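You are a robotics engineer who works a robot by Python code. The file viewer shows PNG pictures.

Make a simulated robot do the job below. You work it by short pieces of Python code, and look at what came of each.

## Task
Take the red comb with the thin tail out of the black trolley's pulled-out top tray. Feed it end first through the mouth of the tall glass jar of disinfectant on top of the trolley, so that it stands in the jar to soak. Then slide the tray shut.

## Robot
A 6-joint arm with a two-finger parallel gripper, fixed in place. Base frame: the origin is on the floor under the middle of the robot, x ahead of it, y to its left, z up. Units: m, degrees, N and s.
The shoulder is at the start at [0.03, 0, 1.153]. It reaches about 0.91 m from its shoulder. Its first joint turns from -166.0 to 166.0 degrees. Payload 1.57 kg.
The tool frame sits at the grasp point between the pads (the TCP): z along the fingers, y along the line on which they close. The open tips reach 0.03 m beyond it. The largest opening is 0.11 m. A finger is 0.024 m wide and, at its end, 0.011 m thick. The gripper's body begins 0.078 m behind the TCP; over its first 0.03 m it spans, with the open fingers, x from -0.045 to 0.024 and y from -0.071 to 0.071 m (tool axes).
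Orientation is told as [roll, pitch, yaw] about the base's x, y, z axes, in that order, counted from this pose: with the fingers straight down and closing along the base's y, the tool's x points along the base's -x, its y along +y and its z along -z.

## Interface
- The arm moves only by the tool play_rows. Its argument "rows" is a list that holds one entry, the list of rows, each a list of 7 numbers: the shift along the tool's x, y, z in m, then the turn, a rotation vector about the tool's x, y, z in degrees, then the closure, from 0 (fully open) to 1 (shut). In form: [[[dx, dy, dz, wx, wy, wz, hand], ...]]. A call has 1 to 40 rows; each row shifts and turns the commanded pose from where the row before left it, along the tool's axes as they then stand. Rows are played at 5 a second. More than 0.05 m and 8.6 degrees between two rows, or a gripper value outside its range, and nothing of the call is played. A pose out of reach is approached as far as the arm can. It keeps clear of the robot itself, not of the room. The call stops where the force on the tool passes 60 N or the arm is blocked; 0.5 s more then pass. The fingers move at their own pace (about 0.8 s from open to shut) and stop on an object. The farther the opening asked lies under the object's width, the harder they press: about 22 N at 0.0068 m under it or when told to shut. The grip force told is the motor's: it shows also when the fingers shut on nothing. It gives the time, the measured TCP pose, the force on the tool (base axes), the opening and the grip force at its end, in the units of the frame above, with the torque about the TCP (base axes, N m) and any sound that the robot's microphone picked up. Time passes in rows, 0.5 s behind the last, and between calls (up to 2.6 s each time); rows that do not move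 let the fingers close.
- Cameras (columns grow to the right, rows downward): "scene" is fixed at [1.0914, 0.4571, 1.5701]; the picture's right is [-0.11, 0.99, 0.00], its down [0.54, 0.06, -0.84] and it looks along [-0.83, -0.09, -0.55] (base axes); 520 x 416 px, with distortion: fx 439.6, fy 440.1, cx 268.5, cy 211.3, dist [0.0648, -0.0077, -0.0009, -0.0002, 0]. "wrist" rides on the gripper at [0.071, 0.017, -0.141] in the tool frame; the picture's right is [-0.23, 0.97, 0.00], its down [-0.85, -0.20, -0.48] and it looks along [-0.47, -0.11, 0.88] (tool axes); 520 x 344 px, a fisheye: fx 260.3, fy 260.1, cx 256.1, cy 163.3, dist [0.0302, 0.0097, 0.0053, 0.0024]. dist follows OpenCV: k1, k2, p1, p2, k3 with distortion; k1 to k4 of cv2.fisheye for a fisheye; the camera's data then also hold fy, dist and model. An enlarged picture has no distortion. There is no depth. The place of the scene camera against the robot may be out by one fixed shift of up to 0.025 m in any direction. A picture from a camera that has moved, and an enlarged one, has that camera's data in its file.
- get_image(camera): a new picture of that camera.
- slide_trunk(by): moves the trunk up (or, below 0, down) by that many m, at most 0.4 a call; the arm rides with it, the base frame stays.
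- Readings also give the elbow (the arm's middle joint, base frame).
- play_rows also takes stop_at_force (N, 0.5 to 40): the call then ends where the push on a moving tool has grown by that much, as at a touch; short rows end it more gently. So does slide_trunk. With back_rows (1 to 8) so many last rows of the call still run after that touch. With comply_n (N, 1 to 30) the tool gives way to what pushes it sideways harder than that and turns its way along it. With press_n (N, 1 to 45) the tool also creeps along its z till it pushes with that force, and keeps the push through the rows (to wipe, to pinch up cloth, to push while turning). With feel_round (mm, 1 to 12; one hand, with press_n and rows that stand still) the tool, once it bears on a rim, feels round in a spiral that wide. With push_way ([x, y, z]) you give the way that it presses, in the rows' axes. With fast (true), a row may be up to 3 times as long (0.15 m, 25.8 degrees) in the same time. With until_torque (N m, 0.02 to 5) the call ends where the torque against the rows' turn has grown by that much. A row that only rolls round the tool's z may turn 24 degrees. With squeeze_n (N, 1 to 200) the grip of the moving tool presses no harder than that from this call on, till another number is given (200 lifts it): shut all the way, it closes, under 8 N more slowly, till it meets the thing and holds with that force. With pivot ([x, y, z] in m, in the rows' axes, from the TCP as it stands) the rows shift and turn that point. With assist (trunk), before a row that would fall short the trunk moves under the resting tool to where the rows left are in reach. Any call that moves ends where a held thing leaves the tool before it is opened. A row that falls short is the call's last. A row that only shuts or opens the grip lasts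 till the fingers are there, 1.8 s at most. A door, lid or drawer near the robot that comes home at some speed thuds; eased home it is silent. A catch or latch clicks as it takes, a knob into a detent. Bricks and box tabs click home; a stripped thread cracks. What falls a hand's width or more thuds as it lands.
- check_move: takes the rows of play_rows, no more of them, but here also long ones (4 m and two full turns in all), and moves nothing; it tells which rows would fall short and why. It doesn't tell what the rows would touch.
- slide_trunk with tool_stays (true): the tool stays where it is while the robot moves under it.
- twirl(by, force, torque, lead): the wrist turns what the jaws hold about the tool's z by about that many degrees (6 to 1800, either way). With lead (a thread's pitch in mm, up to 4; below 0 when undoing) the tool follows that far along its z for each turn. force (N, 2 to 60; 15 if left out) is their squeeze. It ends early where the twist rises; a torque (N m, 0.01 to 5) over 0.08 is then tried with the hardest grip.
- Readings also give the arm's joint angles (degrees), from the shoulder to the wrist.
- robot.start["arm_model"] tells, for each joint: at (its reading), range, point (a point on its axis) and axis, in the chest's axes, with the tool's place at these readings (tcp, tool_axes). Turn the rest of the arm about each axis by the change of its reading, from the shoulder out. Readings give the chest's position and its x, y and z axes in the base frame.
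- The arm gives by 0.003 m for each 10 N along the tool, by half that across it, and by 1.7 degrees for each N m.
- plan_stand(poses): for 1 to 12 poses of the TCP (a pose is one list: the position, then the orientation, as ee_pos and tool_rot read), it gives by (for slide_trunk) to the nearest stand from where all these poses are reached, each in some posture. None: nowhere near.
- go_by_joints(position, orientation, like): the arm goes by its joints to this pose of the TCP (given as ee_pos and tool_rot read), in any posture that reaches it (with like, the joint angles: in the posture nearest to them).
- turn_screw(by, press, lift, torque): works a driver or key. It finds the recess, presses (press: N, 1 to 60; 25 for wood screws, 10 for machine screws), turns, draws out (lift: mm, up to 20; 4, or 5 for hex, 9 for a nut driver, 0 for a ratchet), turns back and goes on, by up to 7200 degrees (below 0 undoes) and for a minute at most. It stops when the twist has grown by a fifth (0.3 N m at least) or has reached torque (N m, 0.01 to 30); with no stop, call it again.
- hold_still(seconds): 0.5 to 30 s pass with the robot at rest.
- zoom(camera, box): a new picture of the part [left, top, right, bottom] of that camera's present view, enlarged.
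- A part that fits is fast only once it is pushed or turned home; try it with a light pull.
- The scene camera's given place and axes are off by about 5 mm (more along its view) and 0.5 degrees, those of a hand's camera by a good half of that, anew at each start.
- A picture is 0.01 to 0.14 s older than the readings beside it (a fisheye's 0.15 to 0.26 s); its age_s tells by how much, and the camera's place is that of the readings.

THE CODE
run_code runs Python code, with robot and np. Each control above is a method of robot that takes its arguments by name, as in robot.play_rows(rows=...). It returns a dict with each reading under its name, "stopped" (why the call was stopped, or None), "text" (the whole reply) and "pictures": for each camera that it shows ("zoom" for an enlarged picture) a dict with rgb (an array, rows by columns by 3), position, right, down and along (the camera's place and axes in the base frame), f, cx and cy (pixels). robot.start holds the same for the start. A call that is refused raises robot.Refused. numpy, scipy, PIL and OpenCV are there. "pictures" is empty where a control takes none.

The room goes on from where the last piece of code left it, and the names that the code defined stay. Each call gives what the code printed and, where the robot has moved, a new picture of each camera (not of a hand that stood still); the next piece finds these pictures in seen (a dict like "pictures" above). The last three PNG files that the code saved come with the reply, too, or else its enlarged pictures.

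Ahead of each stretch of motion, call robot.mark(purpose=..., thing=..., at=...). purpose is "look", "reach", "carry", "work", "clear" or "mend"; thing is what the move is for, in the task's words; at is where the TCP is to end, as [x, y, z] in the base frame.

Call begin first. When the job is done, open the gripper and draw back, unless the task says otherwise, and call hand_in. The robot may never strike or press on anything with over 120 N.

Request:
begin()

```text
The code runs in /workdir/runs/start0.
time: 0.0
ee_pos: [0.4077, 0.2668, 1.3662]
tool_rot: [0.0, 0.0, 0.0]
ft_force: [-0.9, -0.1, -0.8]
wrist_torque: [0.0, 0.0, 0.01]
finger_gap: 0.1099
gripper_force: 0.0
joint angles: [-35.3, 27.8, 0.0, 36.7, -66.1, 155.1, -30.8]
elbow: [0.188, 0.1091, 1.4408]
trunk travel left (down, up): [-0.146, 0.444]
chest position: [-0.0007, 0.0008, 1.1536]
chest axes: [[1.0, 0.0, 0.0], [0.0, 1.0, 0.0], [0.0, 0.0, 1.0]]
at 0 s; pictures: scene, wrist
```

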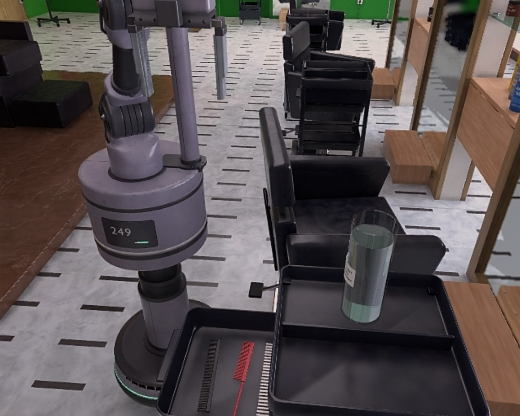

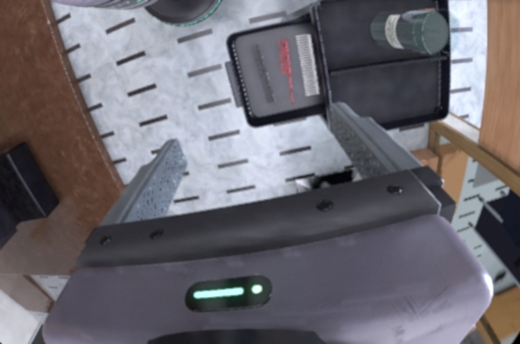

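```python
import json
print({k:v for k,v in robot.start.items() if k not in('pictures',)})
for k,p in robot.start['pictures'].items():
    print(k,{a:b for a,b in p.items() if a!='rgb'})
from PIL import Image
z1=robot.zoom(camera='scene',box=[150,296,300,416])['pictures']['zoom']
z2=robot.zoom(camera='scene',box=[300,195,460,335])['pictures']['zoom']
z3=robot.zoom(camera='wrist',box=[215,10,355,140])['pictures']['zoom']
for z in (z1,z2,z3): print({a:b for a,b in z.items() if a!='rgb'}, z['rgb'].shape)
```

```text
{'stopped': None, 'text': 'time: 0.0\nee_pos: [0.4077, 0.2668, 1.3662]\ntool_rot: [0.0, 0.0, 0.0]\nft_force: [-0.9, -0.1, -0.8]\nwrist_torque: [0.0, 0.0, 0.01]\nfinger_gap: 0.1099\ngripper_force: 0.0\njoint angles: [-35.3, 27.8, 0.0, 36.7, -66.1, 155.1, -30.8]\nelbow: [0.188, 0.1091, 1.4408]\ntrunk travel left (down, up): [-0.146, 0.444]\nchest position: [-0.0007, 0.0008, 1.1536]\nchest axes: [[1.0, 0.0, 0.0], [0.0, 1.0, 0.0], [0.0, 0.0, 1.0]]', 'time': 0.0, 'ee_pos': [0.4077, 0.2668, 1.3662], 'tool_rot': [0.0, 0.0, 0.0], 'ft_force': [-0.9, -0.1, -0.8], 'wrist_torque': [0.0, 0.0, 0.01], 'finger_gap': 0.1099, 'gripper_force': 0.0, 'joint angles': [-35.3, 27.8, 0.0, 36.7, -66.1, 155.1, -30.8], 'elbow': [0.188, 0.1091, 1.4408], 'trunk travel left (down, up)': [-0.146, 0.444], 'chest position': [-0.0007, 0.0008, 1.1536], 'chest axes': [[1.0, 0.0, 0.0], [0.0, 1.0, 0.0], [0.0, 0.0, 1.0]], 'arm_model': {'at': [-35.28, 27.81, 0.0, 36.67, -66.14, 155.1, -30.83], 'range': [[-164.0, 164.0], [-84.0, 118.0], [0.0, 0.0], [2.0, 147.0], [-164.0, 164.0], [-164.0, 164.0], [-172.0, 172.0]], 'point': [[0.03, 0.0, -0.1619], [0.03, 0.0, 0.0], [0.0692, 0.0277, 0.0911], [0.1871, 0.1111, 0.2865], [0.2489, 0.1549, 0.3631], [0.4076, 0.2672, 0.4559], [0.4077, 0.2673, 0.3859]], 'axis': [[0.0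, 0.0, -1.0], [-0.5776, 0.8163, 0.0], [0.0, 0.0, 0.0], [-0.5776, 0.8163, 0.0], [0.7367, 0.5212, 0.4308], [0.4446, 0.7437, -0.4992], [0.0003, 0.0011, -1.0]], 'slides': [False, False, False, False, False, False, False], 'tcp': [0.4077, 0.2675, 0.2129], 'tool_axes': [[-1.0, 0.0009, -0.0003], [0.0009, 1.0, 0.0011], [0.0003, 0.0011, -1.0]]}}
scene {'position': array([1.0914, 0.4571, 1.5701]), 'right': array([-0.1079,  0.9942,  0.    ]), 'down': array([ 0.5445,  0.0591, -0.8367]), 'along': array([-0.8318, -0.0903, -0.5477]), 'f': 439.6, 'cx': 268.5, 'cy': 211.3, 'fy': 440.1, 'dist': array([ 0.0648, -0.0077, -0.0009, -0.0002,  0.    ]), 'model': 'radial', 'age_s': 0.09}
wrist {'position': array([0.336 , 0.2838, 1.5064]), 'right': array([0.2276, 0.9737, 0.0011]), 'down': array([ 0.8546, -0.2003,  0.4791]), 'along': array([ 0.4667, -0.1081, -0.8778]), 'f': 260.3, 'cx': 256.1, 'cy': 163.3, 'fy': 260.1, 'dist': array([0.0302, 0.0097, 0.0053, 0.0024]), 'model': 'fisheye', 'age_s': 0.252}
{'position': array([1.0914, 0.4571, 1.5701]), 'right': array([-0.1079,  0.9942,  0.    ]), 'down': array([ 0.5445,  0.0591, -0.8367]), 'along': array([-0.8318, -0.0903, -0.5477]), 'f': 1533.2, 'cx': 410.4, 'cy': -290.2, 'age_s': 0.09} (417, 520, 3)
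{'position': array([1.0914, 0.4571, 1.5701]), 'right': array([-0.1079,  0.9942,  0.    ]), 'down': array([ 0.5445,  0.0591, -0.8367]), 'along': array([-0.8318, -0.0903, -0.5477]), 'f': 1317.8, 'cx': -70.8, 'cy': 48.5, 'age_s': 0.09} (417, 520, 3)
{'position': array([0.336 , 0.2838, 1.5064]), 'right': array([0.2276, 0.9737, 0.0011]), 'down': array([ 0.8546, -0.2003,  0.4791]), 'along': array([ 0.4667, -0.1081, -0.8778]), 'f': 832.4, 'cx': 148.0, 'cy': 585.5, 'age_s': 0.252} (520, 520, 3)
at 0 s; pictures: 002_zoom.png, 003_zoom.png, 004_zoom.png
```

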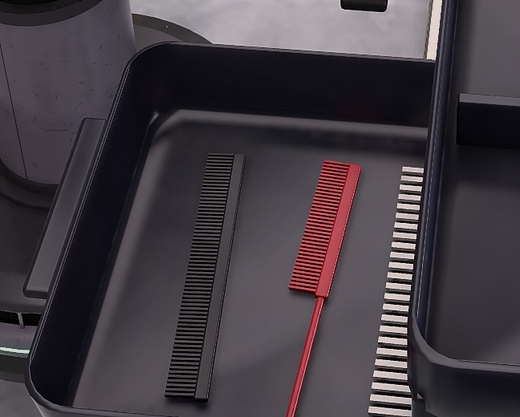

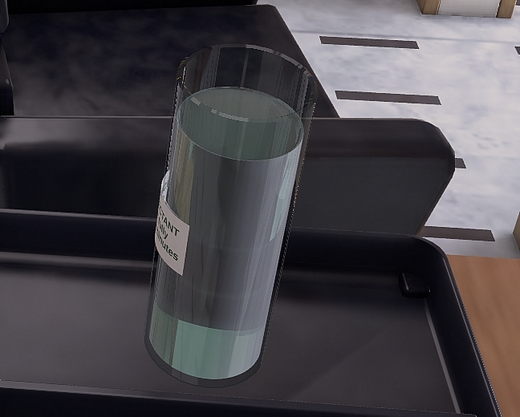

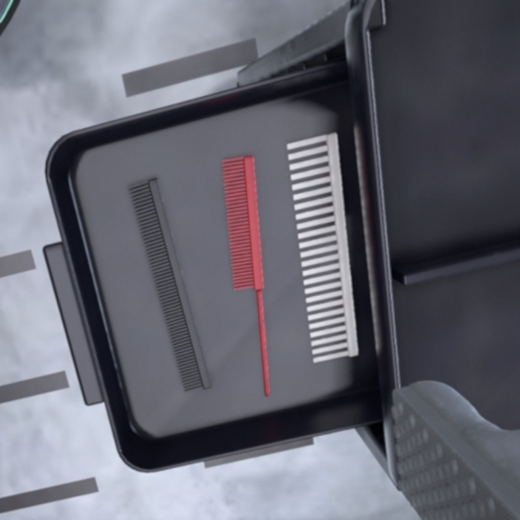

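```python
import cv2
def ray(p,u,v):
    if 'dist' in p and p.get('model')=='fisheye':
        K=np.array([[p['f'],0,p['cx']],[0,p['fy'],p['cy']],[0,0,1.]])
        x,y=cv2.fisheye.undistortPoints(np.array([[[u,v]]],float),K,np.array(p['dist'],float).reshape(4,1))[0,0]
    elif 'dist' in p:
        K=np.array([[p['f'],0,p['cx']],[0,p['fy'],p['cy']],[0,0,1.]])
        x,y=cv2.undistortPoints(np.array([[[u,v]]],float),K,np.array(p['dist'],float))[0,0]
    else:
        x=(u-p['cx'])/p['f']; y=(v-p['cy'])/p['f']
    d=np.array(p['along'])+x*np.array(p['right'])+y*np.array(p['down'])
    return np.array(p['position'],float), d/np.linalg.norm(d)
def proj(p,X):
    X=np.array(X,float)-p['position']
    c=np.array([X@p['right'],X@p['down'],X@p['along']])
    if 'dist' in p:
        K=np.array([[p['f'],0,p['cx']],[0,p['fy'],p['cy']],[0,0,1.]])
        if p.get('model')=='fisheye':
            return cv2.fisheye.projectPoints(c.reshape(1,1,3),np.zeros(3),np.zeros(3),K,np.array(p['dist'],float).reshape(4,1))[0].ravel()
        return cv2.projectPoints(c.reshape(1,1,3),np.zeros(3),np.zeros(3),K,np.array(p['dist'],float))[0].ravel()
    return np.array([p['cx']+p['f']*c[0]/c[2],p['cy']+p['f']*c[1]/c[2]])
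def tri(*rays):
    A=np.zeros((3,3));b=np.zeros(3)
    for o,d in rays:
        M=np.eye(3)-np.outer(d,d);A+=M;b+=M@o
    X=np.linalg.solve(A,b)
    return X.round(4),[round(float(np.linalg.norm(np.cross(X-o,d))),4) for o,d in rays]
def onz(r,z):
    o,d=r; return (o+d*(z-o[2])/d[2]).round(4)
pairs={'red far teeth':((324,160),(222,160)),'red far spine':((361,165),(254,156)),'red near teeth':((289,290),(234,290)),'red near spine':((327,296),(264,289)),
'blk far teeth':((208,153),(128,185)),'blk far spine':((245,154),(156,178)),'blk near teeth':((165,396),(186,391)),'blk near spine':((208,399),(211,387)),
'white far teeth':((402,168),(288,144)),'handle far outer':((84,119),(43,246)),'handle near outer':((23,293),(86,405))}
for k,(a,b) in pairs.items(): print(k,tri(ray(z1,*a),ray(z3,*b)))
z4=robot.zoom(camera='wrist',box=[360,0,460,80])['pictures']['zoom']
z5=robot.zoom(camera='wrist',box=[300,0,480,140])['pictures']['zoom']
z6=robot.zoom(camera='scene',box=[255,236,500,416])['pictures']['zoom']
```

```text
red far teeth (array([0.374 , 0.3296, 0.7193]), [0.0113, 0.0113])
red far spine (array([0.377 , 0.3561, 0.7215]), [0.0112, 0.0112])
red near teeth (array([0.4793, 0.322 , 0.7166]), [0.0101, 0.0101])
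red near spine (array([0.4839, 0.3479, 0.721 ]), [0.0104, 0.0104])
blk far teeth (array([0.3747, 0.2474, 0.7159]), [0.0117, 0.0117])
blk far spine (array([0.3745, 0.2729, 0.718 ]), [0.0107, 0.0107])
blk near teeth (array([0.5604, 0.2605, 0.7154]), [0.0102, 0.0102])
blk near spine (array([0.561 , 0.2859, 0.7176]), [0.0088, 0.0088])
white far teeth (array([0.3749, 0.3849, 0.7201]), [0.0117, 0.0117])
handle far outer (array([0.4002, 0.1705, 0.7682]), [0.0109, 0.0109])
handle near outer (array([0.5374, 0.1714, 0.7684]), [0.0094, 0.0094])
at 0 s; pictures: 005_zoom.png, 006_zoom.png, 007_zoom.png
```

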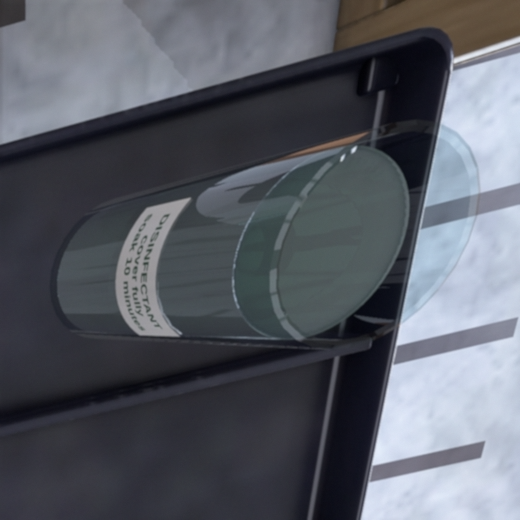

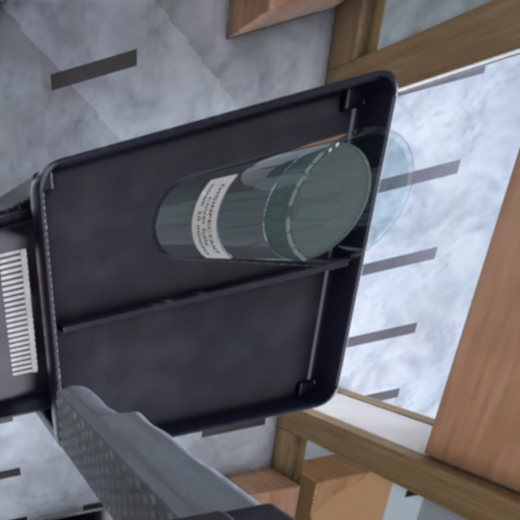

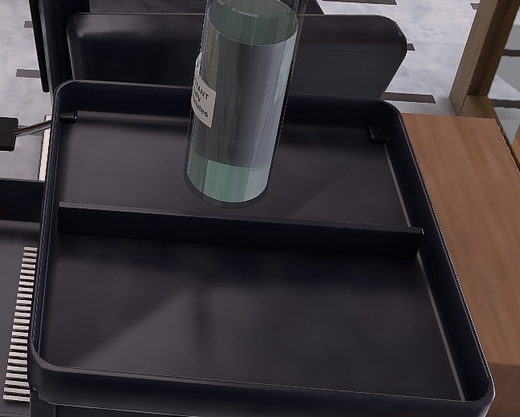

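```python
z7=robot.zoom(camera='scene',box=[115,0,245,104])['pictures']['zoom']
tcp=np.array(robot.start['ee_pos'])
for s in(-1,1):
    for dx in(-0.012,0.012):
        for t in (0.055,0.066):
            print(s,dx,t,proj(z7,tcp+[dx,s*t,-0.03]))
z8=robot.zoom(camera='wrist',box=[110,110,230,230])['pictures']['zoom']
z9=robot.zoom(camera='wrist',box=[310,85,430,205])['pictures']['zoom']
for s,z in((-1,z8),(1,z9)):
    for dx in(-0.012,0.012):
        for t in (0.055,0.066):
            print(s,dx,t,proj(z,tcp+[dx,s*t,-0.03]))
```

```text
-1 -0.012 0.055 [201.74319616 360.81864714]
-1 -0.012 0.066 [175.66472759 359.89099401]
-1 0.012 0.055 [183.65476744 380.01955323]
-1 0.012 0.066 [156.86832283 379.03895261]
1 -0.012 0.055 [466.49085882 370.23614785]
1 -0.012 0.066 [493.36850164 371.19222889]
1 0.012 0.055 [455.7060236  389.97883054]
1 0.012 0.066 [483.33697942 390.99034711]
-1 -0.012 0.055 [319.31038908 145.70087699]
-1 -0.012 0.066 [265.23326481 157.75767458]
-1 0.012 0.055 [363.42906691 252.267921  ]
-1 0.012 0.066 [312.15408466 262.99890269]
1 -0.012 0.055 [ 71.38387253 141.18194077]
1 -0.012 0.066 [128.26036162 128.50100912]
1 0.012 0.055 [ 81.95042783 251.43361318]
1 0.012 0.066 [135.41748206 240.24386811]
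at 0 s; pictures: 008_zoom.png, 009_zoom.png, 010_zoom.png
```

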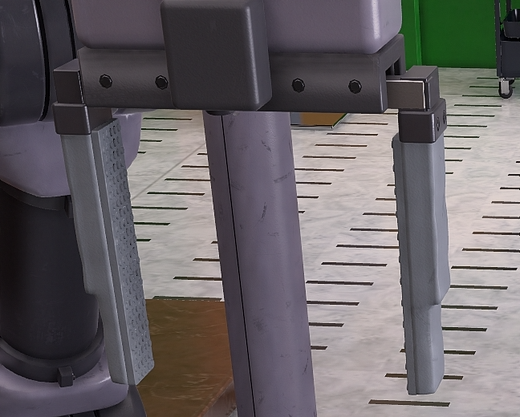

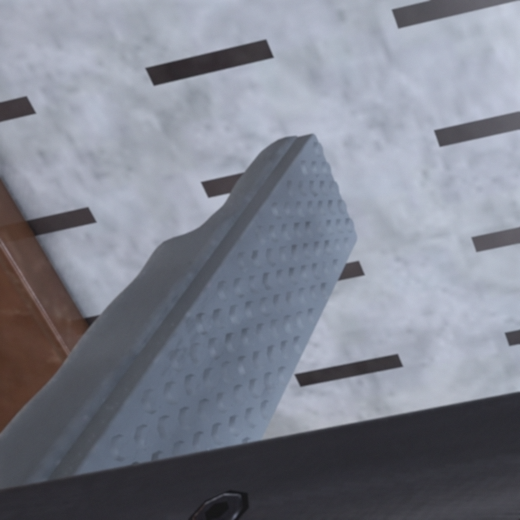

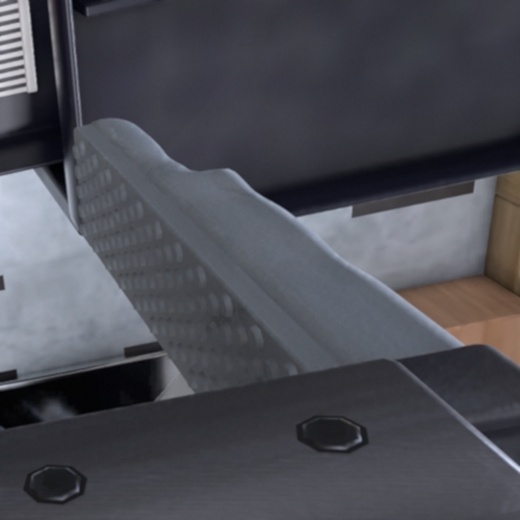

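```python
from scipy.optimize import least_squares
from scipy.spatial.transform import Rotation as Rot
def shifted(p,s):
    q=dict(p);q['position']=np.array(p['position'])+s;return q
fp=[(tcp+[0.012,-0.055,-0.03],(135,385)),(tcp+[-0.012,-0.055,-0.03],(154,366)),(tcp+[0.012,0.055,-0.03],(409,394))]
def res(s):
    r=[]
    for X,uv in fp:
        o,d=ray(shifted(z7,s),*uv); r+=list(np.cross(X-o,d)/0.001)
    for k,(a,b) in pairs.items():
        o1,d1=ray(shifted(z1,s),*a);o2,d2=ray(z3,*b);n=np.cross(d1,d2);n/=np.linalg.norm(n)
        r.append((o1-o2)@n/0.006)
    return r+list(s/0.015)
S=least_squares(res,np.zeros(3)).x;print(S,np.round(res(S),1))
for k,(a,b) in pairs.items(): print(k,tri(ray(shifted(z1,S),*a),ray(z3,*b)))
print('jar liquid centre',tri(ray(shifted(z2,S),242,124),ray(z4,322,243)))
print('divider left',tri(ray(shifted(z6,S),60,204),ray(z5,58,326)))
print('divider right',tri(ray(shifted(z6,S),423,229),ray(z5,349,258)))
z10=robot.zoom(camera='scene',box=[335,198,422,268])['pictures']['zoom']
z11=robot.zoom(camera='scene',box=[320,262,407,332])['pictures']['zoom']
```

```text
[-0.00672628  0.01790913  0.00034573] [ 0.1 -0.1 -0.1  0.  -0.2  0.1  0.1  0.4 -0.6  0.6  0.6  0.2  0.3  0.7
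  0.4  0.2 -0.2  0.7  0.5  0.1 -0.4  1.2  0. ]
red far teeth (array([0.3715, 0.3386, 0.7213]), [0.0018, 0.0018])
red far spine (array([0.3746, 0.3651, 0.7231]), [0.0017, 0.0017])
red near teeth (array([0.4765, 0.3311, 0.719 ]), [0.0005, 0.0005])
red near spine (array([0.4812, 0.3569, 0.7232]), [0.0009, 0.0009])
blk far teeth (array([0.3721, 0.2567, 0.7188]), [0.0022, 0.0022])
blk far spine (array([0.372 , 0.2821, 0.7207]), [0.0012, 0.0012])
blk near teeth (array([0.5571, 0.2697, 0.7183]), [0.0007, 0.0007])
blk near spine (array([0.5578, 0.295 , 0.7205]), [0.0006, 0.0006])
white far teeth (array([0.3724, 0.394 , 0.7214]), [0.0022, 0.0022])
handle far outer (array([0.3976, 0.1802, 0.7722]), [0.0015, 0.0015])
handle near outer (array([0.5338, 0.181 , 0.772 ]), [0.0002, 0.0002])
jar liquid centre (array([0.3778, 0.6037, 1.062 ]), [0.0015, 0.0015])
divider left (array([0.4599, 0.4348, 0.8899]), [0.0019, 0.0019])
divider right (array([0.4606, 0.768 , 0.8986]), [0.0009, 0.0009])
at 0 s; pictures: 011_zoom.png, 012_zoom.png
```

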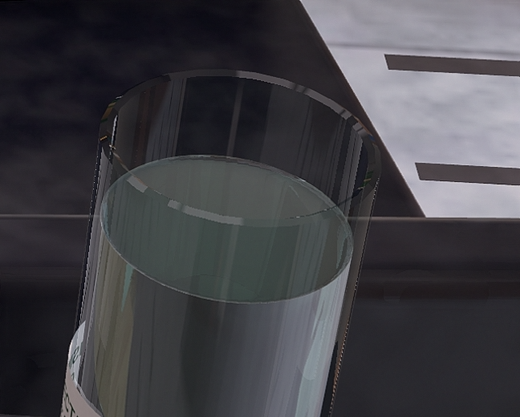

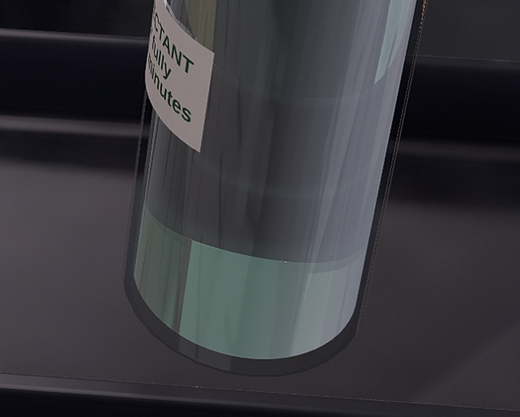

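```python
rim_s=[(97,140),(110,103),(160,78),(215,69),(280,78),(340,105),(372,135),(381,165)]
rim_s_in=[(137,178),(172,201),(212,215),(242,218)]
rim_w=[(271,275),(277,226),(300,185),(335,150),(285,320),(440,125),(470,150),(480,190),(470,240),(440,285)]
bot_s=[(124,285),(140,323),(180,357),(250,376),(320,365),(355,335)]
bot_w=[(50,280),(58,245),(80,218),(58,315)]
liq_s=[(101,210),(130,168),(200,155),(280,170),(340,215),(353,250),(320,290),(250,303),(170,286),(120,252)]
liq_w=[(233,275),(250,218),(290,172),(355,146),(400,170),(409,205),(390,265),(345,318),(280,338),(245,318)]
def rr(p,pts,z,c,R): return [np.linalg.norm((lambda o,d:o+d*(z-o[2])/d[2])(*ray(p,*q))[:2]-c)-R for q in pts]
def resj(v):
    c=v[:2]
    return np.array(rr(shifted(z10,S),rim_s,v[3],c,v[2])+rr(z4,rim_w,v[3],c,v[2])+rr(shifted(z11,S),bot_s,v[4],c,v[2])+rr(z4,bot_w,v[4],c,v[2])+rr(shifted(z10,S),liq_s,v[5],c,v[6])+rr(z4,liq_w,v[5],c,v[6]))
J=least_squares(resj,[0.378,0.604,0.04,1.09,0.86,1.06,0.037]).x
print(J.round(4),(resj(J)*1000).round(1))
for n,q in {'tail tip':(268,396),'tail root':(260,290),'far teeth':(222,160),'far spine':(254,156),'near teeth':(234,290),'near spine':(264,289),'white far':(288,144),'white near':(313,362),'white sp far':(335,134),'white sp near':(358,355)}.items(): print(n,onz(ray(z3,*q),0.721))
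print('tray rim corner', tri(ray(shifted(z1,S),140,48),ray(z3,54,143)))
for q in [(47,170),(118,455),(140,472),(75,130),(340,62),(380,424)]: print(q,onz(ray(z3,*q),0.78))
for q in [(345,30),(385,420)]: print(q,onz(ray(z3,*q),0.85))
```

```text
[0.3787 0.6018 0.0438 1.0956 0.863  1.0635 0.0401] [ 2.   0.9 -1.2 -0.4 -0.8 -1.4 -1.1 -0.9 -2.   0.9  1.4  1.1 -3.   0.4
  1.1  1.8  2.4  0.7  1.3  1.8  1.7 -0.3 -1.4 -2.  -1.2  0.6 -0.2 -1.9
  0.9  1.6 -0.4 -1.5 -2.4 -0.7  0.5  0.8  0.7  0.3 -1.4 -1.  -0.9  0.3
  1.4  1.7  0.6  1.  -0.3 -1.2]
tail tip [0.5787 0.3458 0.721 ]
tail root [0.4814 0.3543 0.721 ]
far teeth [0.371  0.3404 0.721 ]
far spine [0.3742 0.3671 0.721 ]
near teeth [0.476  0.3315 0.721 ]
near spine [0.4814 0.3579 0.721 ]
white far [0.3719 0.3962 0.721 ]
white near [0.5564 0.3921 0.721 ]
white sp far [0.3735 0.4352 0.721 ]
white sp near [0.5595 0.4339 0.721 ]
tray rim corner (array([0.3289, 0.2057, 0.7725]), [0.006, 0.006])
(47, 170) [0.3441 0.2017 0.78  ]
(118, 455) [0.5834 0.1986 0.78  ]
(140, 472) [0.604  0.2144 0.78  ]
(75, 130) [0.3227 0.2304 0.78  ]
(340, 62) [0.3247 0.4332 0.78  ]
(380, 424) [0.6087 0.4351 0.78  ]
(345, 30) [0.3087 0.4242 0.85  ]
(385, 420) [0.58   0.4248 0.85  ]
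at 0 s; pictures: none, as the robot has not moved
```

```python
R0=np.diag([-1.,1,-1])
def RM(rpy): return Rot.from_euler('xyz',rpy,degrees=True).as_matrix()@R0
def RPY(R): return Rot.from_matrix(R@R0.T).as_euler('xyz',degrees=True)
AM=robot.start['arm_model']
def fk(q,chest=np.array([-0.0007,0.0008,1.1536])):
    R=np.eye(3);t=np.zeros(3);pts=[]
    for i in range(7):
        a=np.array(AM['axis'][i]);p=np.array(AM['point'][i]);pts.append(R@p+t+chest)
        if np.linalg.norm(a)<.5: continue
        Ri=Rot.from_rotvec(a/np.linalg.norm(a)*np.radians(q[i]-AM['at'][i])).as_matrix()
        t=t+R@(p-Ri@p);R=R@Ri
    return R@np.array(AM['tcp'])+t+chest,R@np.array(AM['tool_axes']).T,np.array(pts)
def ik(P,R,q0,chest=np.array([-0.0007,0.0008,1.1536])):
    idx=[0,1,3,4,5,6]
    def f(v):
        q=np.zeros(7);q[idx]=v;p,r,_=fk(q,chest)
        return np.r_[(p-P)*5,Rot.from_matrix(r@R.T).as_rotvec(),(v-np.array(q0)[idx])*1e-5]
    s=least_squares(f,np.array(q0)[idx]);q=np.zeros(7);q[idx]=s.x
    return q,np.linalg.norm(s.fun[:6])
for poses in ([[0.565,0.347,0.748,0,0,-5]],[[0.55,0.348,0.748,0,0,-5]],[[0.365,0.578,1.11,0,-90,58]],[[0.365,0.578,1.33,0,-90,58]],[[0.466,0.14,0.79,0,-45,90],[0.466,0.39,0.79,0,-45,90]]):
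    print(poses,robot.plan_stand(poses=poses)['text'])
for dz in (0,-0.07,-0.14):
    q=np.array(AM['at'])
    for s in np.linspace(0,1,11):
        ch=np.array([-0.0007,0.0008,1.1536+dz*s])
        q,e=ik(tcp+(np.array([0.565,0.347,0.748])-tcp)*s,RM([0,0,-5*s]),q,ch)
        if s>0.65: print(dz,round(s,1),q.round(1),round(e,4))
    print(fk(q,ch)[2].round(3))
```

```text
[[0.565, 0.347, 0.748, 0, 0, -5]] by: None
[[0.55, 0.348, 0.748, 0, 0, -5]] by: -0.1
[[0.365, 0.578, 1.11, 0, -90, 58]] by: 0.0
[[0.365, 0.578, 1.33, 0, -90, 58]] by: 0.0
[[0.466, 0.14, 0.79, 0, -45, 90], [0.466, 0.39, 0.79, 0, -45, 90]] by: 0.0
0 0.7 [-33.4  54.7   0.   69.  -18.   66.   18.9] 0.0
0 0.8 [-33.2  64.1   0.   61.8 -17.2  63.4  20. ] 0.0
0 0.9 [-33.   75.1   0.   50.4 -17.3  63.9  20.2] 0.0
0 1.0 [-32.9  90.9   0.   27.8 -20.   72.1  17.9] 0.0
[[2.900e-02 1.000e-03 9.920e-01]
 [2.900e-02 1.000e-03 1.154e+00]
 [1.160e-01 5.700e-02 1.152e+00]
 [3.170e-01 1.870e-01 1.111e+00]
 [4.060e-01 2.440e-01 1.095e+00]
 [5.650e-01 3.470e-01 9.910e-01]
 [5.650e-01 3.470e-01 9.210e-01]]
-0.07 0.7 [-33.4  50.7   0.   67.5 -20.2  72.8  16.7] 0.0
-0.07 0.8 [-33.2  58.6   0.   62.2 -19.2  69.6  18. ] 0.0
-0.07 0.9 [-33.   67.6   0.   54.  -18.8  68.6  18.7] 0.0
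-0.07 1.0 [-32.9  78.8   0.   40.5 -19.8  71.4  18.1] 0.0
[[2.900e-02 1.000e-03 9.220e-01]
 [2.900e-02 1.000e-03 1.084e+00]
 [1.140e-01 5.600e-02 1.104e+00]
 [3.180e-01 1.870e-01 1.114e+00]
 [4.070e-01 2.450e-01 1.097e+00]
 [5.650e-01 3.470e-01 9.910e-01]
 [5.650e-01 3.470e-01 9.210e-01]]
-0.14 0.7 [-33.4  47.5   0.   64.4 -23.   80.6  13.9] 0.0
-0.14 0.8 [-33.2  54.1   0.   60.5 -21.8  77.2  15.4] 0.0
-0.14 0.9 [-33.   61.6   0.   54.3 -21.2  75.6  16.3] 0.0
-0.14 1.0 [-32.9  70.6   0.   44.7 -21.5  76.3  16.4] 0.0
[[2.900e-02 1.000e-03 8.520e-01]
 [2.900e-02 1.000e-03 1.014e+00]
 [1.110e-01 5.300e-02 1.048e+00]
 [3.110e-01 1.830e-01 1.093e+00]
 [4.010e-01 2.410e-01 1.083e+00]
 [5.650e-01 3.470e-01 9.910e-01]
 [5.650e-01 3.470e-01 9.210e-01]]
at 0 s; pictures: scene, wrist
```

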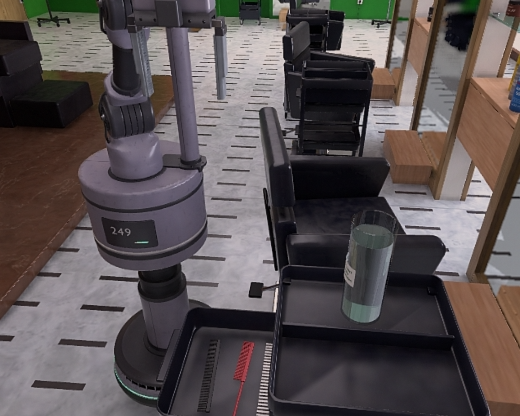

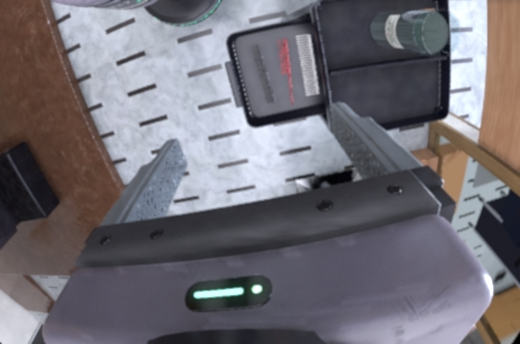

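```python
from scipy.spatial.transform import Slerp
def rows_from(poses,P,R):
    rows=[]
    for p,r,h in poses:
        rows.append([*map(float,R.T@(np.array(p)-P)),*map(float,Rot.from_matrix(R.T@r).as_rotvec(degrees=True)),float(h)])
        P,R=np.array(p),r
    return rows
def ease(n,a=0.25):
    t=(np.arange(n)+.5)/n; v=np.minimum(1,np.minimum(t,1-t)/a); return np.cumsum(v)/v.sum()
def line(P0,Ra,P1,Rb,h0,h1,step=0.035,ang=6,n=None):
    d=np.linalg.norm(np.array(P1)-P0);a=np.degrees(Rot.from_matrix(Ra.T@Rb).magnitude())
    n=n or int(max(2,np.ceil(max(d/step,a/ang)/0.75)))
    sl=Slerp([0,1],Rot.from_matrix([Ra,Rb]))
    return [(P0+(np.array(P1)-P0)*s,sl(min(s,1)).as_matrix(),h0+(h1-h0)*s) for s in ease(n)]
last=robot.start
def cur(): return np.array(last['ee_pos']),RM(last['tool_rot'])
P,R=cur()
for x in (0.565,0.555):
    print(robot.check_move(rows=[rows_from(line(P,R,[x,0.347,0.745],RM([0,0,-5]),0,0.7),P,R)])['text'])
for dz in (0,-0.1):
  ch=np.array([-0.0007,0.0008,1.1536+dz])
  for yaw in (30,58,90):
    q=np.array([-32.9,78.8,0,40.5,-19.8,71.4,18.1])
    path=line(np.array([0.55,0.33,0.95]),RM([0,0,-5]),[0.365,0.578,1.33],RM([0,-90,yaw]),1,1,n=8)+line(np.array([0.365,0.578,1.33]),RM([0,-90,yaw]),[0.365,0.578,1.11],RM([0,-90,yaw]),1,1,n=3)
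    print(dz,yaw)
    for p,r,h in path:
        q,e=ik(p,r,q,ch);print('  ',p.round(2),q.round(0),round(e,3))
```

```text
every row is in reach
every row is in reach
0 30
   [0.54 0.34 0.97] [-34.  55.   0.  62. -21.  70.  20.] 0.0
   [0.52 0.37 1.01] [-40.  44.   0.  76. -23.  54.  31.] 0.0
   [0.49 0.41 1.08] [-48.  33.   0.  88. -37.  40.  52.] 0.0
   [0.46 0.45 1.14] [-56.  27.   0.  95. -64.  36.  79.] 0.0
   [0.43 0.5  1.2 ] [-64.  23.   0.  98. -92.  41. 100.] 0.0
   [0.4  0.54 1.27] [ -70.   23.    0.   97. -114.   51.  109.] 0.0
   [0.37 0.57 1.31] [ -74.   24.    0.   95. -128.   58.  112.] 0.0
   [0.36 0.58 1.33] [ -75.   25.    0.   94. -132.   60.  112.] 0.0
   [0.36 0.58 1.27] [ -75.   30.    0.   99. -140.   66.  120.] 0.0
   [0.36 0.58 1.17] [ -75.   39.    0.  102. -149.   75.  130.] 0.0
   [0.36 0.58 1.11] [ -75.   47.    0.  101. -154.   81.  134.] 0.0
0 58
   [0.54 0.34 0.97] [-34.  55.   0.  63. -19.  69.  18.] 0.0
   [0.52 0.37 1.01] [-38.  43.   0.  79. -16.  50.  23.] 0.0
   [0.49 0.41 1.08] [-44.  31.   0.  93. -18.  30.  32.] 0.0
   [0.46 0.45 1.14] [-49.  23.   0. 101. -41.  14.  58.] 0.0
   [0.43 0.5  1.2 ] [ -55.   18.    0.  106. -126.   12.  139.] 0.0
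   [0.4  0.54 1.27] [ -58.   16.    0.  108. -165.   25.  163.] 0.0
   [0.37 0.57 1.31] [ -60.   17.    0.  106. -180.   35.  166.] 0.0
   [0.36 0.58 1.33] [ -61.   18.    0.  105. -184.   38.  166.] 0.0
   [0.36 0.58 1.27] [ -61.   23.    0.  110. -189.   50.  164.] 0.0
   [0.36 0.58 1.17] [ -61.   34.    0.  113. -195.   67.  160.] 0.0
   [0.36 0.58 1.11] [ -61.   42.    0.  113. -199.   77.  157.] 0.0
0 90
   [0.54 0.34 0.97] [-33.  54.   0.  63. -18.  68.  16.] 0.0
   [0.52 0.37 1.01] [-36.  42.   0.  79.  -7.  49.  12.] 0.0
   [0.49 0.41 1.08] [-38.  31.   0.  93.  13.  30.  -6.] 0.0
   [0.46 0.45 1.14] [-40.  24.   0. 102.  58.  21. -54.] 0.0
   [0.43 0.5  1.2 ] [ -42.   20.    0.  105.   95.   29. -104.] 0.0
   [0.4  0.54 1.27] [ -43.   21.    0.  102.  103.   45. -129.] 0.0
   [0.37 0.57 1.31] [ -44.   24.    0.   96.  101.   57. -141.] 0.0
   [0.36 0.58 1.33] [ -45.   25.    0.   94.   99.   60. -144.] 0.0
   [0.36 0.58 1.27] [ -45.   30.    0.   98.  104.   66. -156.] 0.0
   [0.36 0.58 1.17] [ -45.   39.    0.  102.  107.   75. -171.] 0.0
   [0.36 0.58 1.11] [ -45.   47.    0.  101.  107.   81. -179.] 0.0
-0.1 30
   [0.54 0.34 0.97] [-34.  49.   0.  55. -26.  86.  13.] 0.0
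   [0.52 0.37 1.01] [-40.  38.   0.  68. -27.  71.  23.] 0.0
   [0.49 0.41 1.08] [-48.  28.   0.  78. -35.  57.  38.] 0.0
   [0.46 0.45 1.14] [-56.  22.   0.  84. -52.  49.  55.] 0.0
   [0.43 0.5  1.2 ] [-64.  19.   0.  86. -74.  48.  73.] 0.0
   [0.4  0.54 1.27] [-70.  18.   0.  85. -96.  50.  85.] 0.0
   [0.37 0.57 1.31] [ -74.   20.    0.   83. -112.   53.   92.] 0.0
   [0.36 0.58 1.33] [ -75.   21.    0.   82. -116.   54.   93.] 0.0
   [0.36 0.58 1.27] [ -75.   23.    0.   90. -127.   57.  106.] 0.0
   [0.36 0.58 1.17] [ -75.   29.    0.   98. -139.   65.  120.] 0.0
   [0.36 0.58 1.11] [ -75.   35.    0.  101. -146.   71.  126.] 0.0
-0.1 58
   [0.54 0.34 0.97] [-34.  49.   0.  55. -25.  85.  12.] 0.0
   [0.52 0.37 1.01] [-38.  37.   0.  70. -21.  67.  17.] 0.0
   [0.49 0.41 1.08] [-44.  25.   0.  83. -19.  48.  23.] 0.0
   [0.46 0.45 1.14] [-49.  17.   0.  91. -24.  31.  32.] 0.0
   [0.43 0.5  1.2 ] [-55.  13.   0.  95. -43.  16.  52.] 0.0
   [0.4  0.54 1.27] [ -58.   11.    0.   96. -115.    9.  120.] 0.0
   [0.37 0.57 1.31] [ -60.   12.    0.   94. -165.   16.  160.] 0.0
   [0.36 0.58 1.33] [ -61.   13.    0.   93. -174.   18.  165.] 0.0
   [0.36 0.58 1.27] [ -61.   15.    0.  101. -181.   31.  166.] 0.0
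   [0.36 0.58 1.17] [ -61.   22.    0.  109. -188.   49.  164.] 0.0
   [0.36 0.58 1.11] [ -61.   29.    0.  112. -193.   60.  162.] 0.0
-0.1 90
   [0.54 0.34 0.97] [-33.  49.   0.  56. -24.  85.  10.] 0.0
   [0.52 0.37 1.01] [-36.  37.   0.  71. -14.  66.   8.] 0.0
   [0.49 0.41 1.08] [-38.  25.   0.  84.   2.  47.  -2.] 0.0
   [0.46 0.45 1.14] [-40.  18.   0.  91.  26.  33. -26.] 0.0
   [0.43 0.5  1.2 ] [-42.  15.   0.  94.  60.  31. -66.] 0.0
   [0.4  0.54 1.27] [ -43.   16.    0.   91.   82.   40. -101.] 0.0
   [0.37 0.57 1.31] [ -44.   19.    0.   85.   87.   51. -117.] 0.0
   [0.36 0.58 1.33] [ -45.   21.    0.   81.   88.   54. -121.] 0.0
   [0.36 0.58 1.27] [ -45.   23.    0.   90.   96.   58. -136.] 0.0
   [0.36 0.58 1.17] [ -45.   29.    0.   98.  103.   65. -155.] 0.0
   [0.36 0.58 1.11] [ -45.   35.    0.  101.  106.   71. -165.] 0.0
at 0 s; pictures: scene, wrist
```

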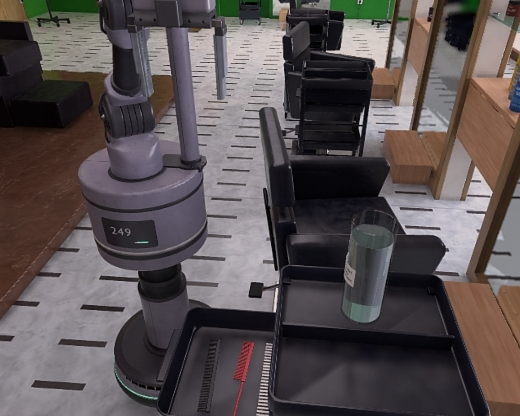

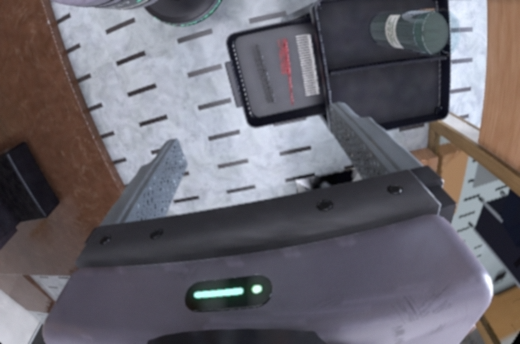

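```python
ch=np.array([-0.0007,0.0008,1.1536-0.1])
for yaw in (10,90,100):
    q=np.array([-32.9,78.8,0,40.5,-19.8,71.4,18.1])
    W=[([0.55,0.33,0.95],[0,0,-5]),([0.379,0.575,1.33],[0,-90,yaw]),([0.379,0.575,1.11],[0,-90,yaw]),([0.40,0.40,1.11],[0,-80,yaw]),([0.466,0.13,0.92],[0,-45,90]),([0.466,0.13,0.79],[0,-45,90]),([0.466,0.39,0.79],[0,-45,90])]
    print(yaw)
    for a,b in zip(W,W[1:]):
        for i,(p,r,h) in enumerate(line(np.array(a[0]),RM(a[1]),b[0],RM(b[1]),1,1,n=10)):
            q,e=ik(p,r,q,ch)
            if i in(4,9):print('  ',p.round(2),q.round(0),round(e,3),fk(q,ch)[2][3].round(2),fk(q,ch)[2][5].round(2))
Image.fromarray(seen['scene']['rgb']).resize((1040,832),Image.LANCZOS).save('s.png')
Image.fromarray(seen['wrist']['rgb']).resize((1040,688),Image.LANCZOS).save('w.png')
```

```text
10
   [0.46 0.45 1.14] [-59.  28.   0.  74. -61.  66.  58.] 0.0 [0.13 0.16 1.34] [0.29 0.44 1.31]
   [0.38 0.57 1.33] [ -78.   35.    0.   59. -115.   81.   71.] 0.0 [0.08 0.22 1.32] [0.14 0.53 1.33]
   [0.38 0.57 1.22] [ -78.   37.    0.   75. -122.   83.   90.] 0.0 [0.08 0.23 1.31] [0.14 0.53 1.22]
   [0.38 0.57 1.11] [ -78.   45.    0.   82. -129.   86.  104.] 0.0 [0.08 0.26 1.27] [0.14 0.53 1.11]
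   [0.39 0.49 1.11] [ -75.   31.    0.  103. -128.   81.  113.] 0.0 [0.08 0.2  1.33] [0.15 0.45 1.13]
   [0.4  0.4  1.11] [ -69.   19.    0.  120. -128.   74.  120.] 0.0 [0.08 0.14 1.37] [0.16 0.36 1.15]
   [0.43 0.26 1.02] [ -23.    9.    0.  142. -228.   43.  180.] 0.0 [0.11 0.04 1.39] [0.28 0.11 1.13]
   [0.47 0.13 0.92] [   6.   33.    0.  110. -323.   69.  206.] 0.0 [ 0.25 -0.02  1.32] [ 0.47 -0.04  1.09]
   [0.47 0.13 0.86] [   6.   41.    0.  110. -317.   63.  199.] 0.0 [ 0.28 -0.02  1.29] [ 0.47 -0.04  1.03]
   [0.47 0.13 0.79] [   6.   51.    0.  108. -311.   59.  192.] 0.0 [ 0.32 -0.03  1.24] [ 0.47 -0.04  0.96]
   [0.47 0.26 0.79] [ -11.   51.    0.  106. -296.   53.  198.] 0.0 [0.31 0.06 1.24] [0.47 0.09 0.96]
   [0.47 0.39 0.79] [ -26.   55.    0.   96. -288.   46.  211.] 0.0 [0.3  0.14 1.22] [0.47 0.22 0.96]
90
   [0.46 0.45 1.14] [-40.  18.   0.  90.  26.  34. -27.] 0.0 [0.14 0.09 1.37] [0.38 0.29 1.3 ]
   [0.38 0.57 1.33] [ -43.   22.    0.   79.   86.   56. -120.] 0.0 [0.15 0.11 1.36] [0.38 0.33 1.33]
   [0.38 0.57 1.22] [ -43.   27.    0.   92.   98.   62. -145.] 0.0 [0.17 0.13 1.34] [0.38 0.33 1.22]
   [0.38 0.57 1.11] [ -43.   36.    0.   99.  104.   72. -164.] 0.0 [0.2  0.16 1.31] [0.38 0.33 1.11]
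   [0.39 0.49 1.11] [ -34.   28.    0.  109.   92.   75. -162.] 0.0 [0.19 0.11 1.34] [0.39 0.25 1.13]
   [0.4  0.4  1.11] [ -23.   22.    0.  115.   78.   79. -159.] 0.0 [0.18 0.06 1.36] [0.4  0.16 1.15]
   [0.43 0.26 1.02] [  -7.   25.    0.  116.   55.   77. -158.] 0.0 [0.21 0.02 1.35] [0.43 0.05 1.13]
   [0.47 0.13 0.92] [   6.   33.    0.  110.   37.   69. -154.] 0.0 [ 0.25 -0.02  1.32] [ 0.47 -0.04  1.09]
   [0.47 0.13 0.86] [   6.   41.    0.  110.   43.   63. -161.] 0.0 [ 0.28 -0.02  1.29] [ 0.47 -0.04  1.03]
   [0.47 0.13 0.79] [   6.   51.    0.  108.   49.   59. -168.] 0.0 [ 0.32 -0.03  1.24] [ 0.47 -0.04  0.96]
   [0.47 0.26 0.79] [ -11.   51.    0.  106.   64.   53. -162.] 0.0 [0.31 0.06 1.24] [0.47 0.09 0.96]
   [0.47 0.39 0.79] [ -26.   55.    0.   96.   72.   46. -149.] 0.0 [0.3  0.14 1.22] [0.47 0.22 0.96]
100
   [0.46 0.45 1.14] [-37.  20.   0.  89.  34.  41. -40.] 0.0 [0.15 0.09 1.36] [0.4  0.28 1.3 ]
   [0.38 0.57 1.33] [ -41.   29.    0.   69.   75.   70. -119.] 0.0 [0.18 0.13 1.34] [0.42 0.34 1.33]
   [0.38 0.57 1.22] [ -41.   32.    0.   83.   84.   74. -140.] 0.0 [0.19 0.14 1.32] [0.42 0.34 1.22]
   [0.38 0.57 1.11] [ -41.   41.    0.   90.   88.   80. -158.] 0.0 [0.22 0.16 1.29] [0.42 0.34 1.11]
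   [0.39 0.49 1.11] [ -32.   33.    0.  100.   77.   84. -159.] 0.0 [0.21 0.11 1.32] [0.43 0.25 1.13]
   [0.4  0.4  1.11] [ -22.   27.    0.  106.   64.   89. -159.] 0.0 [0.2  0.07 1.34] [0.44 0.16 1.15]
   [0.43 0.26 1.02] [  -7.   27.    0.  111.   49.   82. -158.] 0.0 [0.22 0.02 1.34] [0.45 0.05 1.13]
   [0.47 0.13 0.92] [   6.   33.    0.  110.   37.   69. -154.] 0.0 [ 0.25 -0.02  1.32] [ 0.47 -0.04  1.09]
   [0.47 0.13 0.86] [   6.   41.    0.  110.   43.   63. -161.] 0.0 [ 0.28 -0.02  1.29] [ 0.47 -0.04  1.03]
   [0.47 0.13 0.79] [   6.   51.    0.  108.   49.   59. -168.] 0.0 [ 0.32 -0.03  1.24] [ 0.47 -0.04  0.96]
   [0.47 0.26 0.79] [ -11.   51.    0.  106.   64.   53. -162.] 0.0 [0.31 0.06 1.24] [0.47 0.09 0.96]
   [0.47 0.39 0.79] [ -26.   55.    0.   96.   72.   46. -149.] 0.0 [0.3  0.14 1.22] [0.47 0.22 0.96]
at 0 s; pictures: s.png, w.png
```

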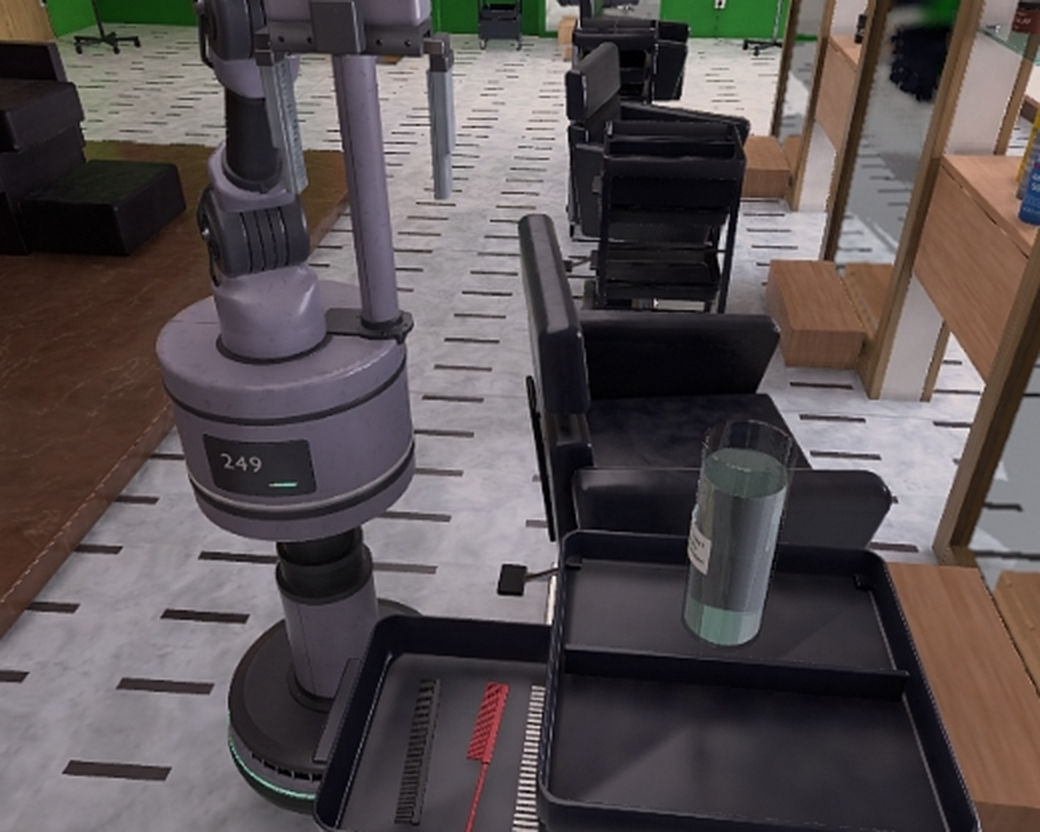

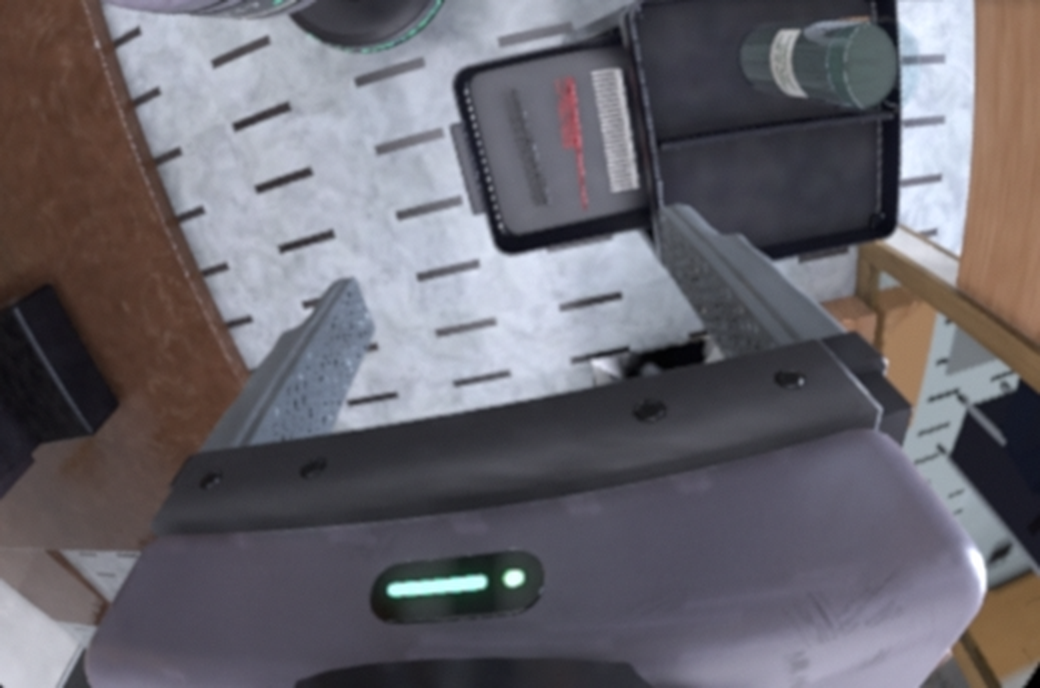

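```python
def show(r):
    print({k:r[k] for k in('stopped','time','ee_pos','tool_rot','ft_force','wrist_torque','finger_gap','gripper_force','joint angles','chest position') if k in r})
def play(poses,**kw):
    global last
    P,R=cur()
    last=robot.play_rows(rows=[rows_from(poses,P,R)],**kw);print(last['text']);return last
robot.mark(purpose='reach',thing='red comb with the thin tail',at=[0.56,0.343,0.86])
last=robot.slide_trunk(by=-0.12);show(last)
P,R=cur()
play(line(P,R,[0.56,0.343,0.86],RM([0,0,-5]),0,0.7))
```

```text
{'stopped': None, 'time': 2.0, 'ee_pos': [0.4083, 0.2672, 1.2464], 'tool_rot': [0.0, -0.1, -0.1], 'ft_force': [0.1, -0.3, 0.5], 'wrist_torque': [-0.02, 0.02, 0.0], 'finger_gap': 0.1099, 'gripper_force': 0.2, 'joint angles': [-35.3, 27.8, 0.0, 36.6, -66.2, 155.1, -30.9], 'chest position': [-0.0005, 0.0006, 1.0326]}
time: 5.8
ee_pos: [0.5585, 0.3443, 0.8598]
tool_rot: [0.1, 0.4, -4.8]
ft_force: [-0.6, -0.1, -0.6]
wrist_torque: [-0.01, -0.03, 0.01]
finger_gap: 0.0329
gripper_force: 0.1
joint angles: [-33.0, 61.3, 0.0, 46.9, -24.6, 85.7, 12.8]
elbow: [0.2955, 0.1726, 1.1672]
joints allow a turn about the tool's z of: [160.0, -180.0]
trunk travel left (down, up): [-0.026, 0.564]
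chest position: [-0.0005, 0.0007, 1.0326]
chest axes: [[1.0, 0.0, 0.0], [0.0, 1.0, -0.0001], [0.0, 0.0001, 1.0]]
at 6 s; pictures: scene, wrist
```

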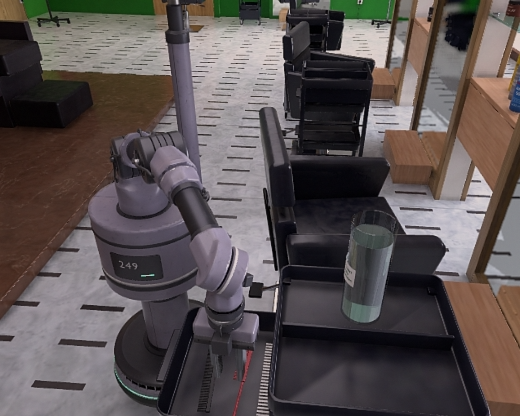

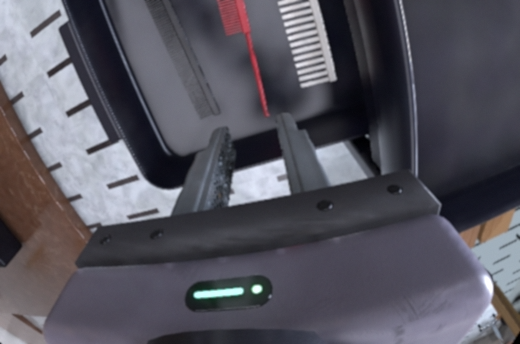

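```python
w1=seen['wrist']
a1=robot.zoom(camera='wrist',box=[170,5,345,180])['pictures']['zoom']
a2=robot.zoom(camera='scene',box=[170,300,315,416])['pictures']['zoom']
a3=robot.zoom(camera='wrist',box=[215,85,305,175])['pictures']['zoom']
print(a1['position'])
P,R=cur()
for s in(-1,1):
    for dx in(0.012,-0.012):
        X=P+R@[dx,s*0.01645,0.03]
        print(s,dx,proj(a3,X).round(),proj(shifted(a2,S),X).round())
```

```text
[0.4896 0.3667 0.9992]
-1 0.012 [ 86. 265.] [194. 265.]
-1 -0.012 [136. 432.] [182. 303.]
1 0.012 [347. 208.] [253. 275.]
1 -0.012 [382. 381.] [242. 313.]
at 6 s; pictures: 025_zoom.png, 026_zoom.png, 027_zoom.png
```

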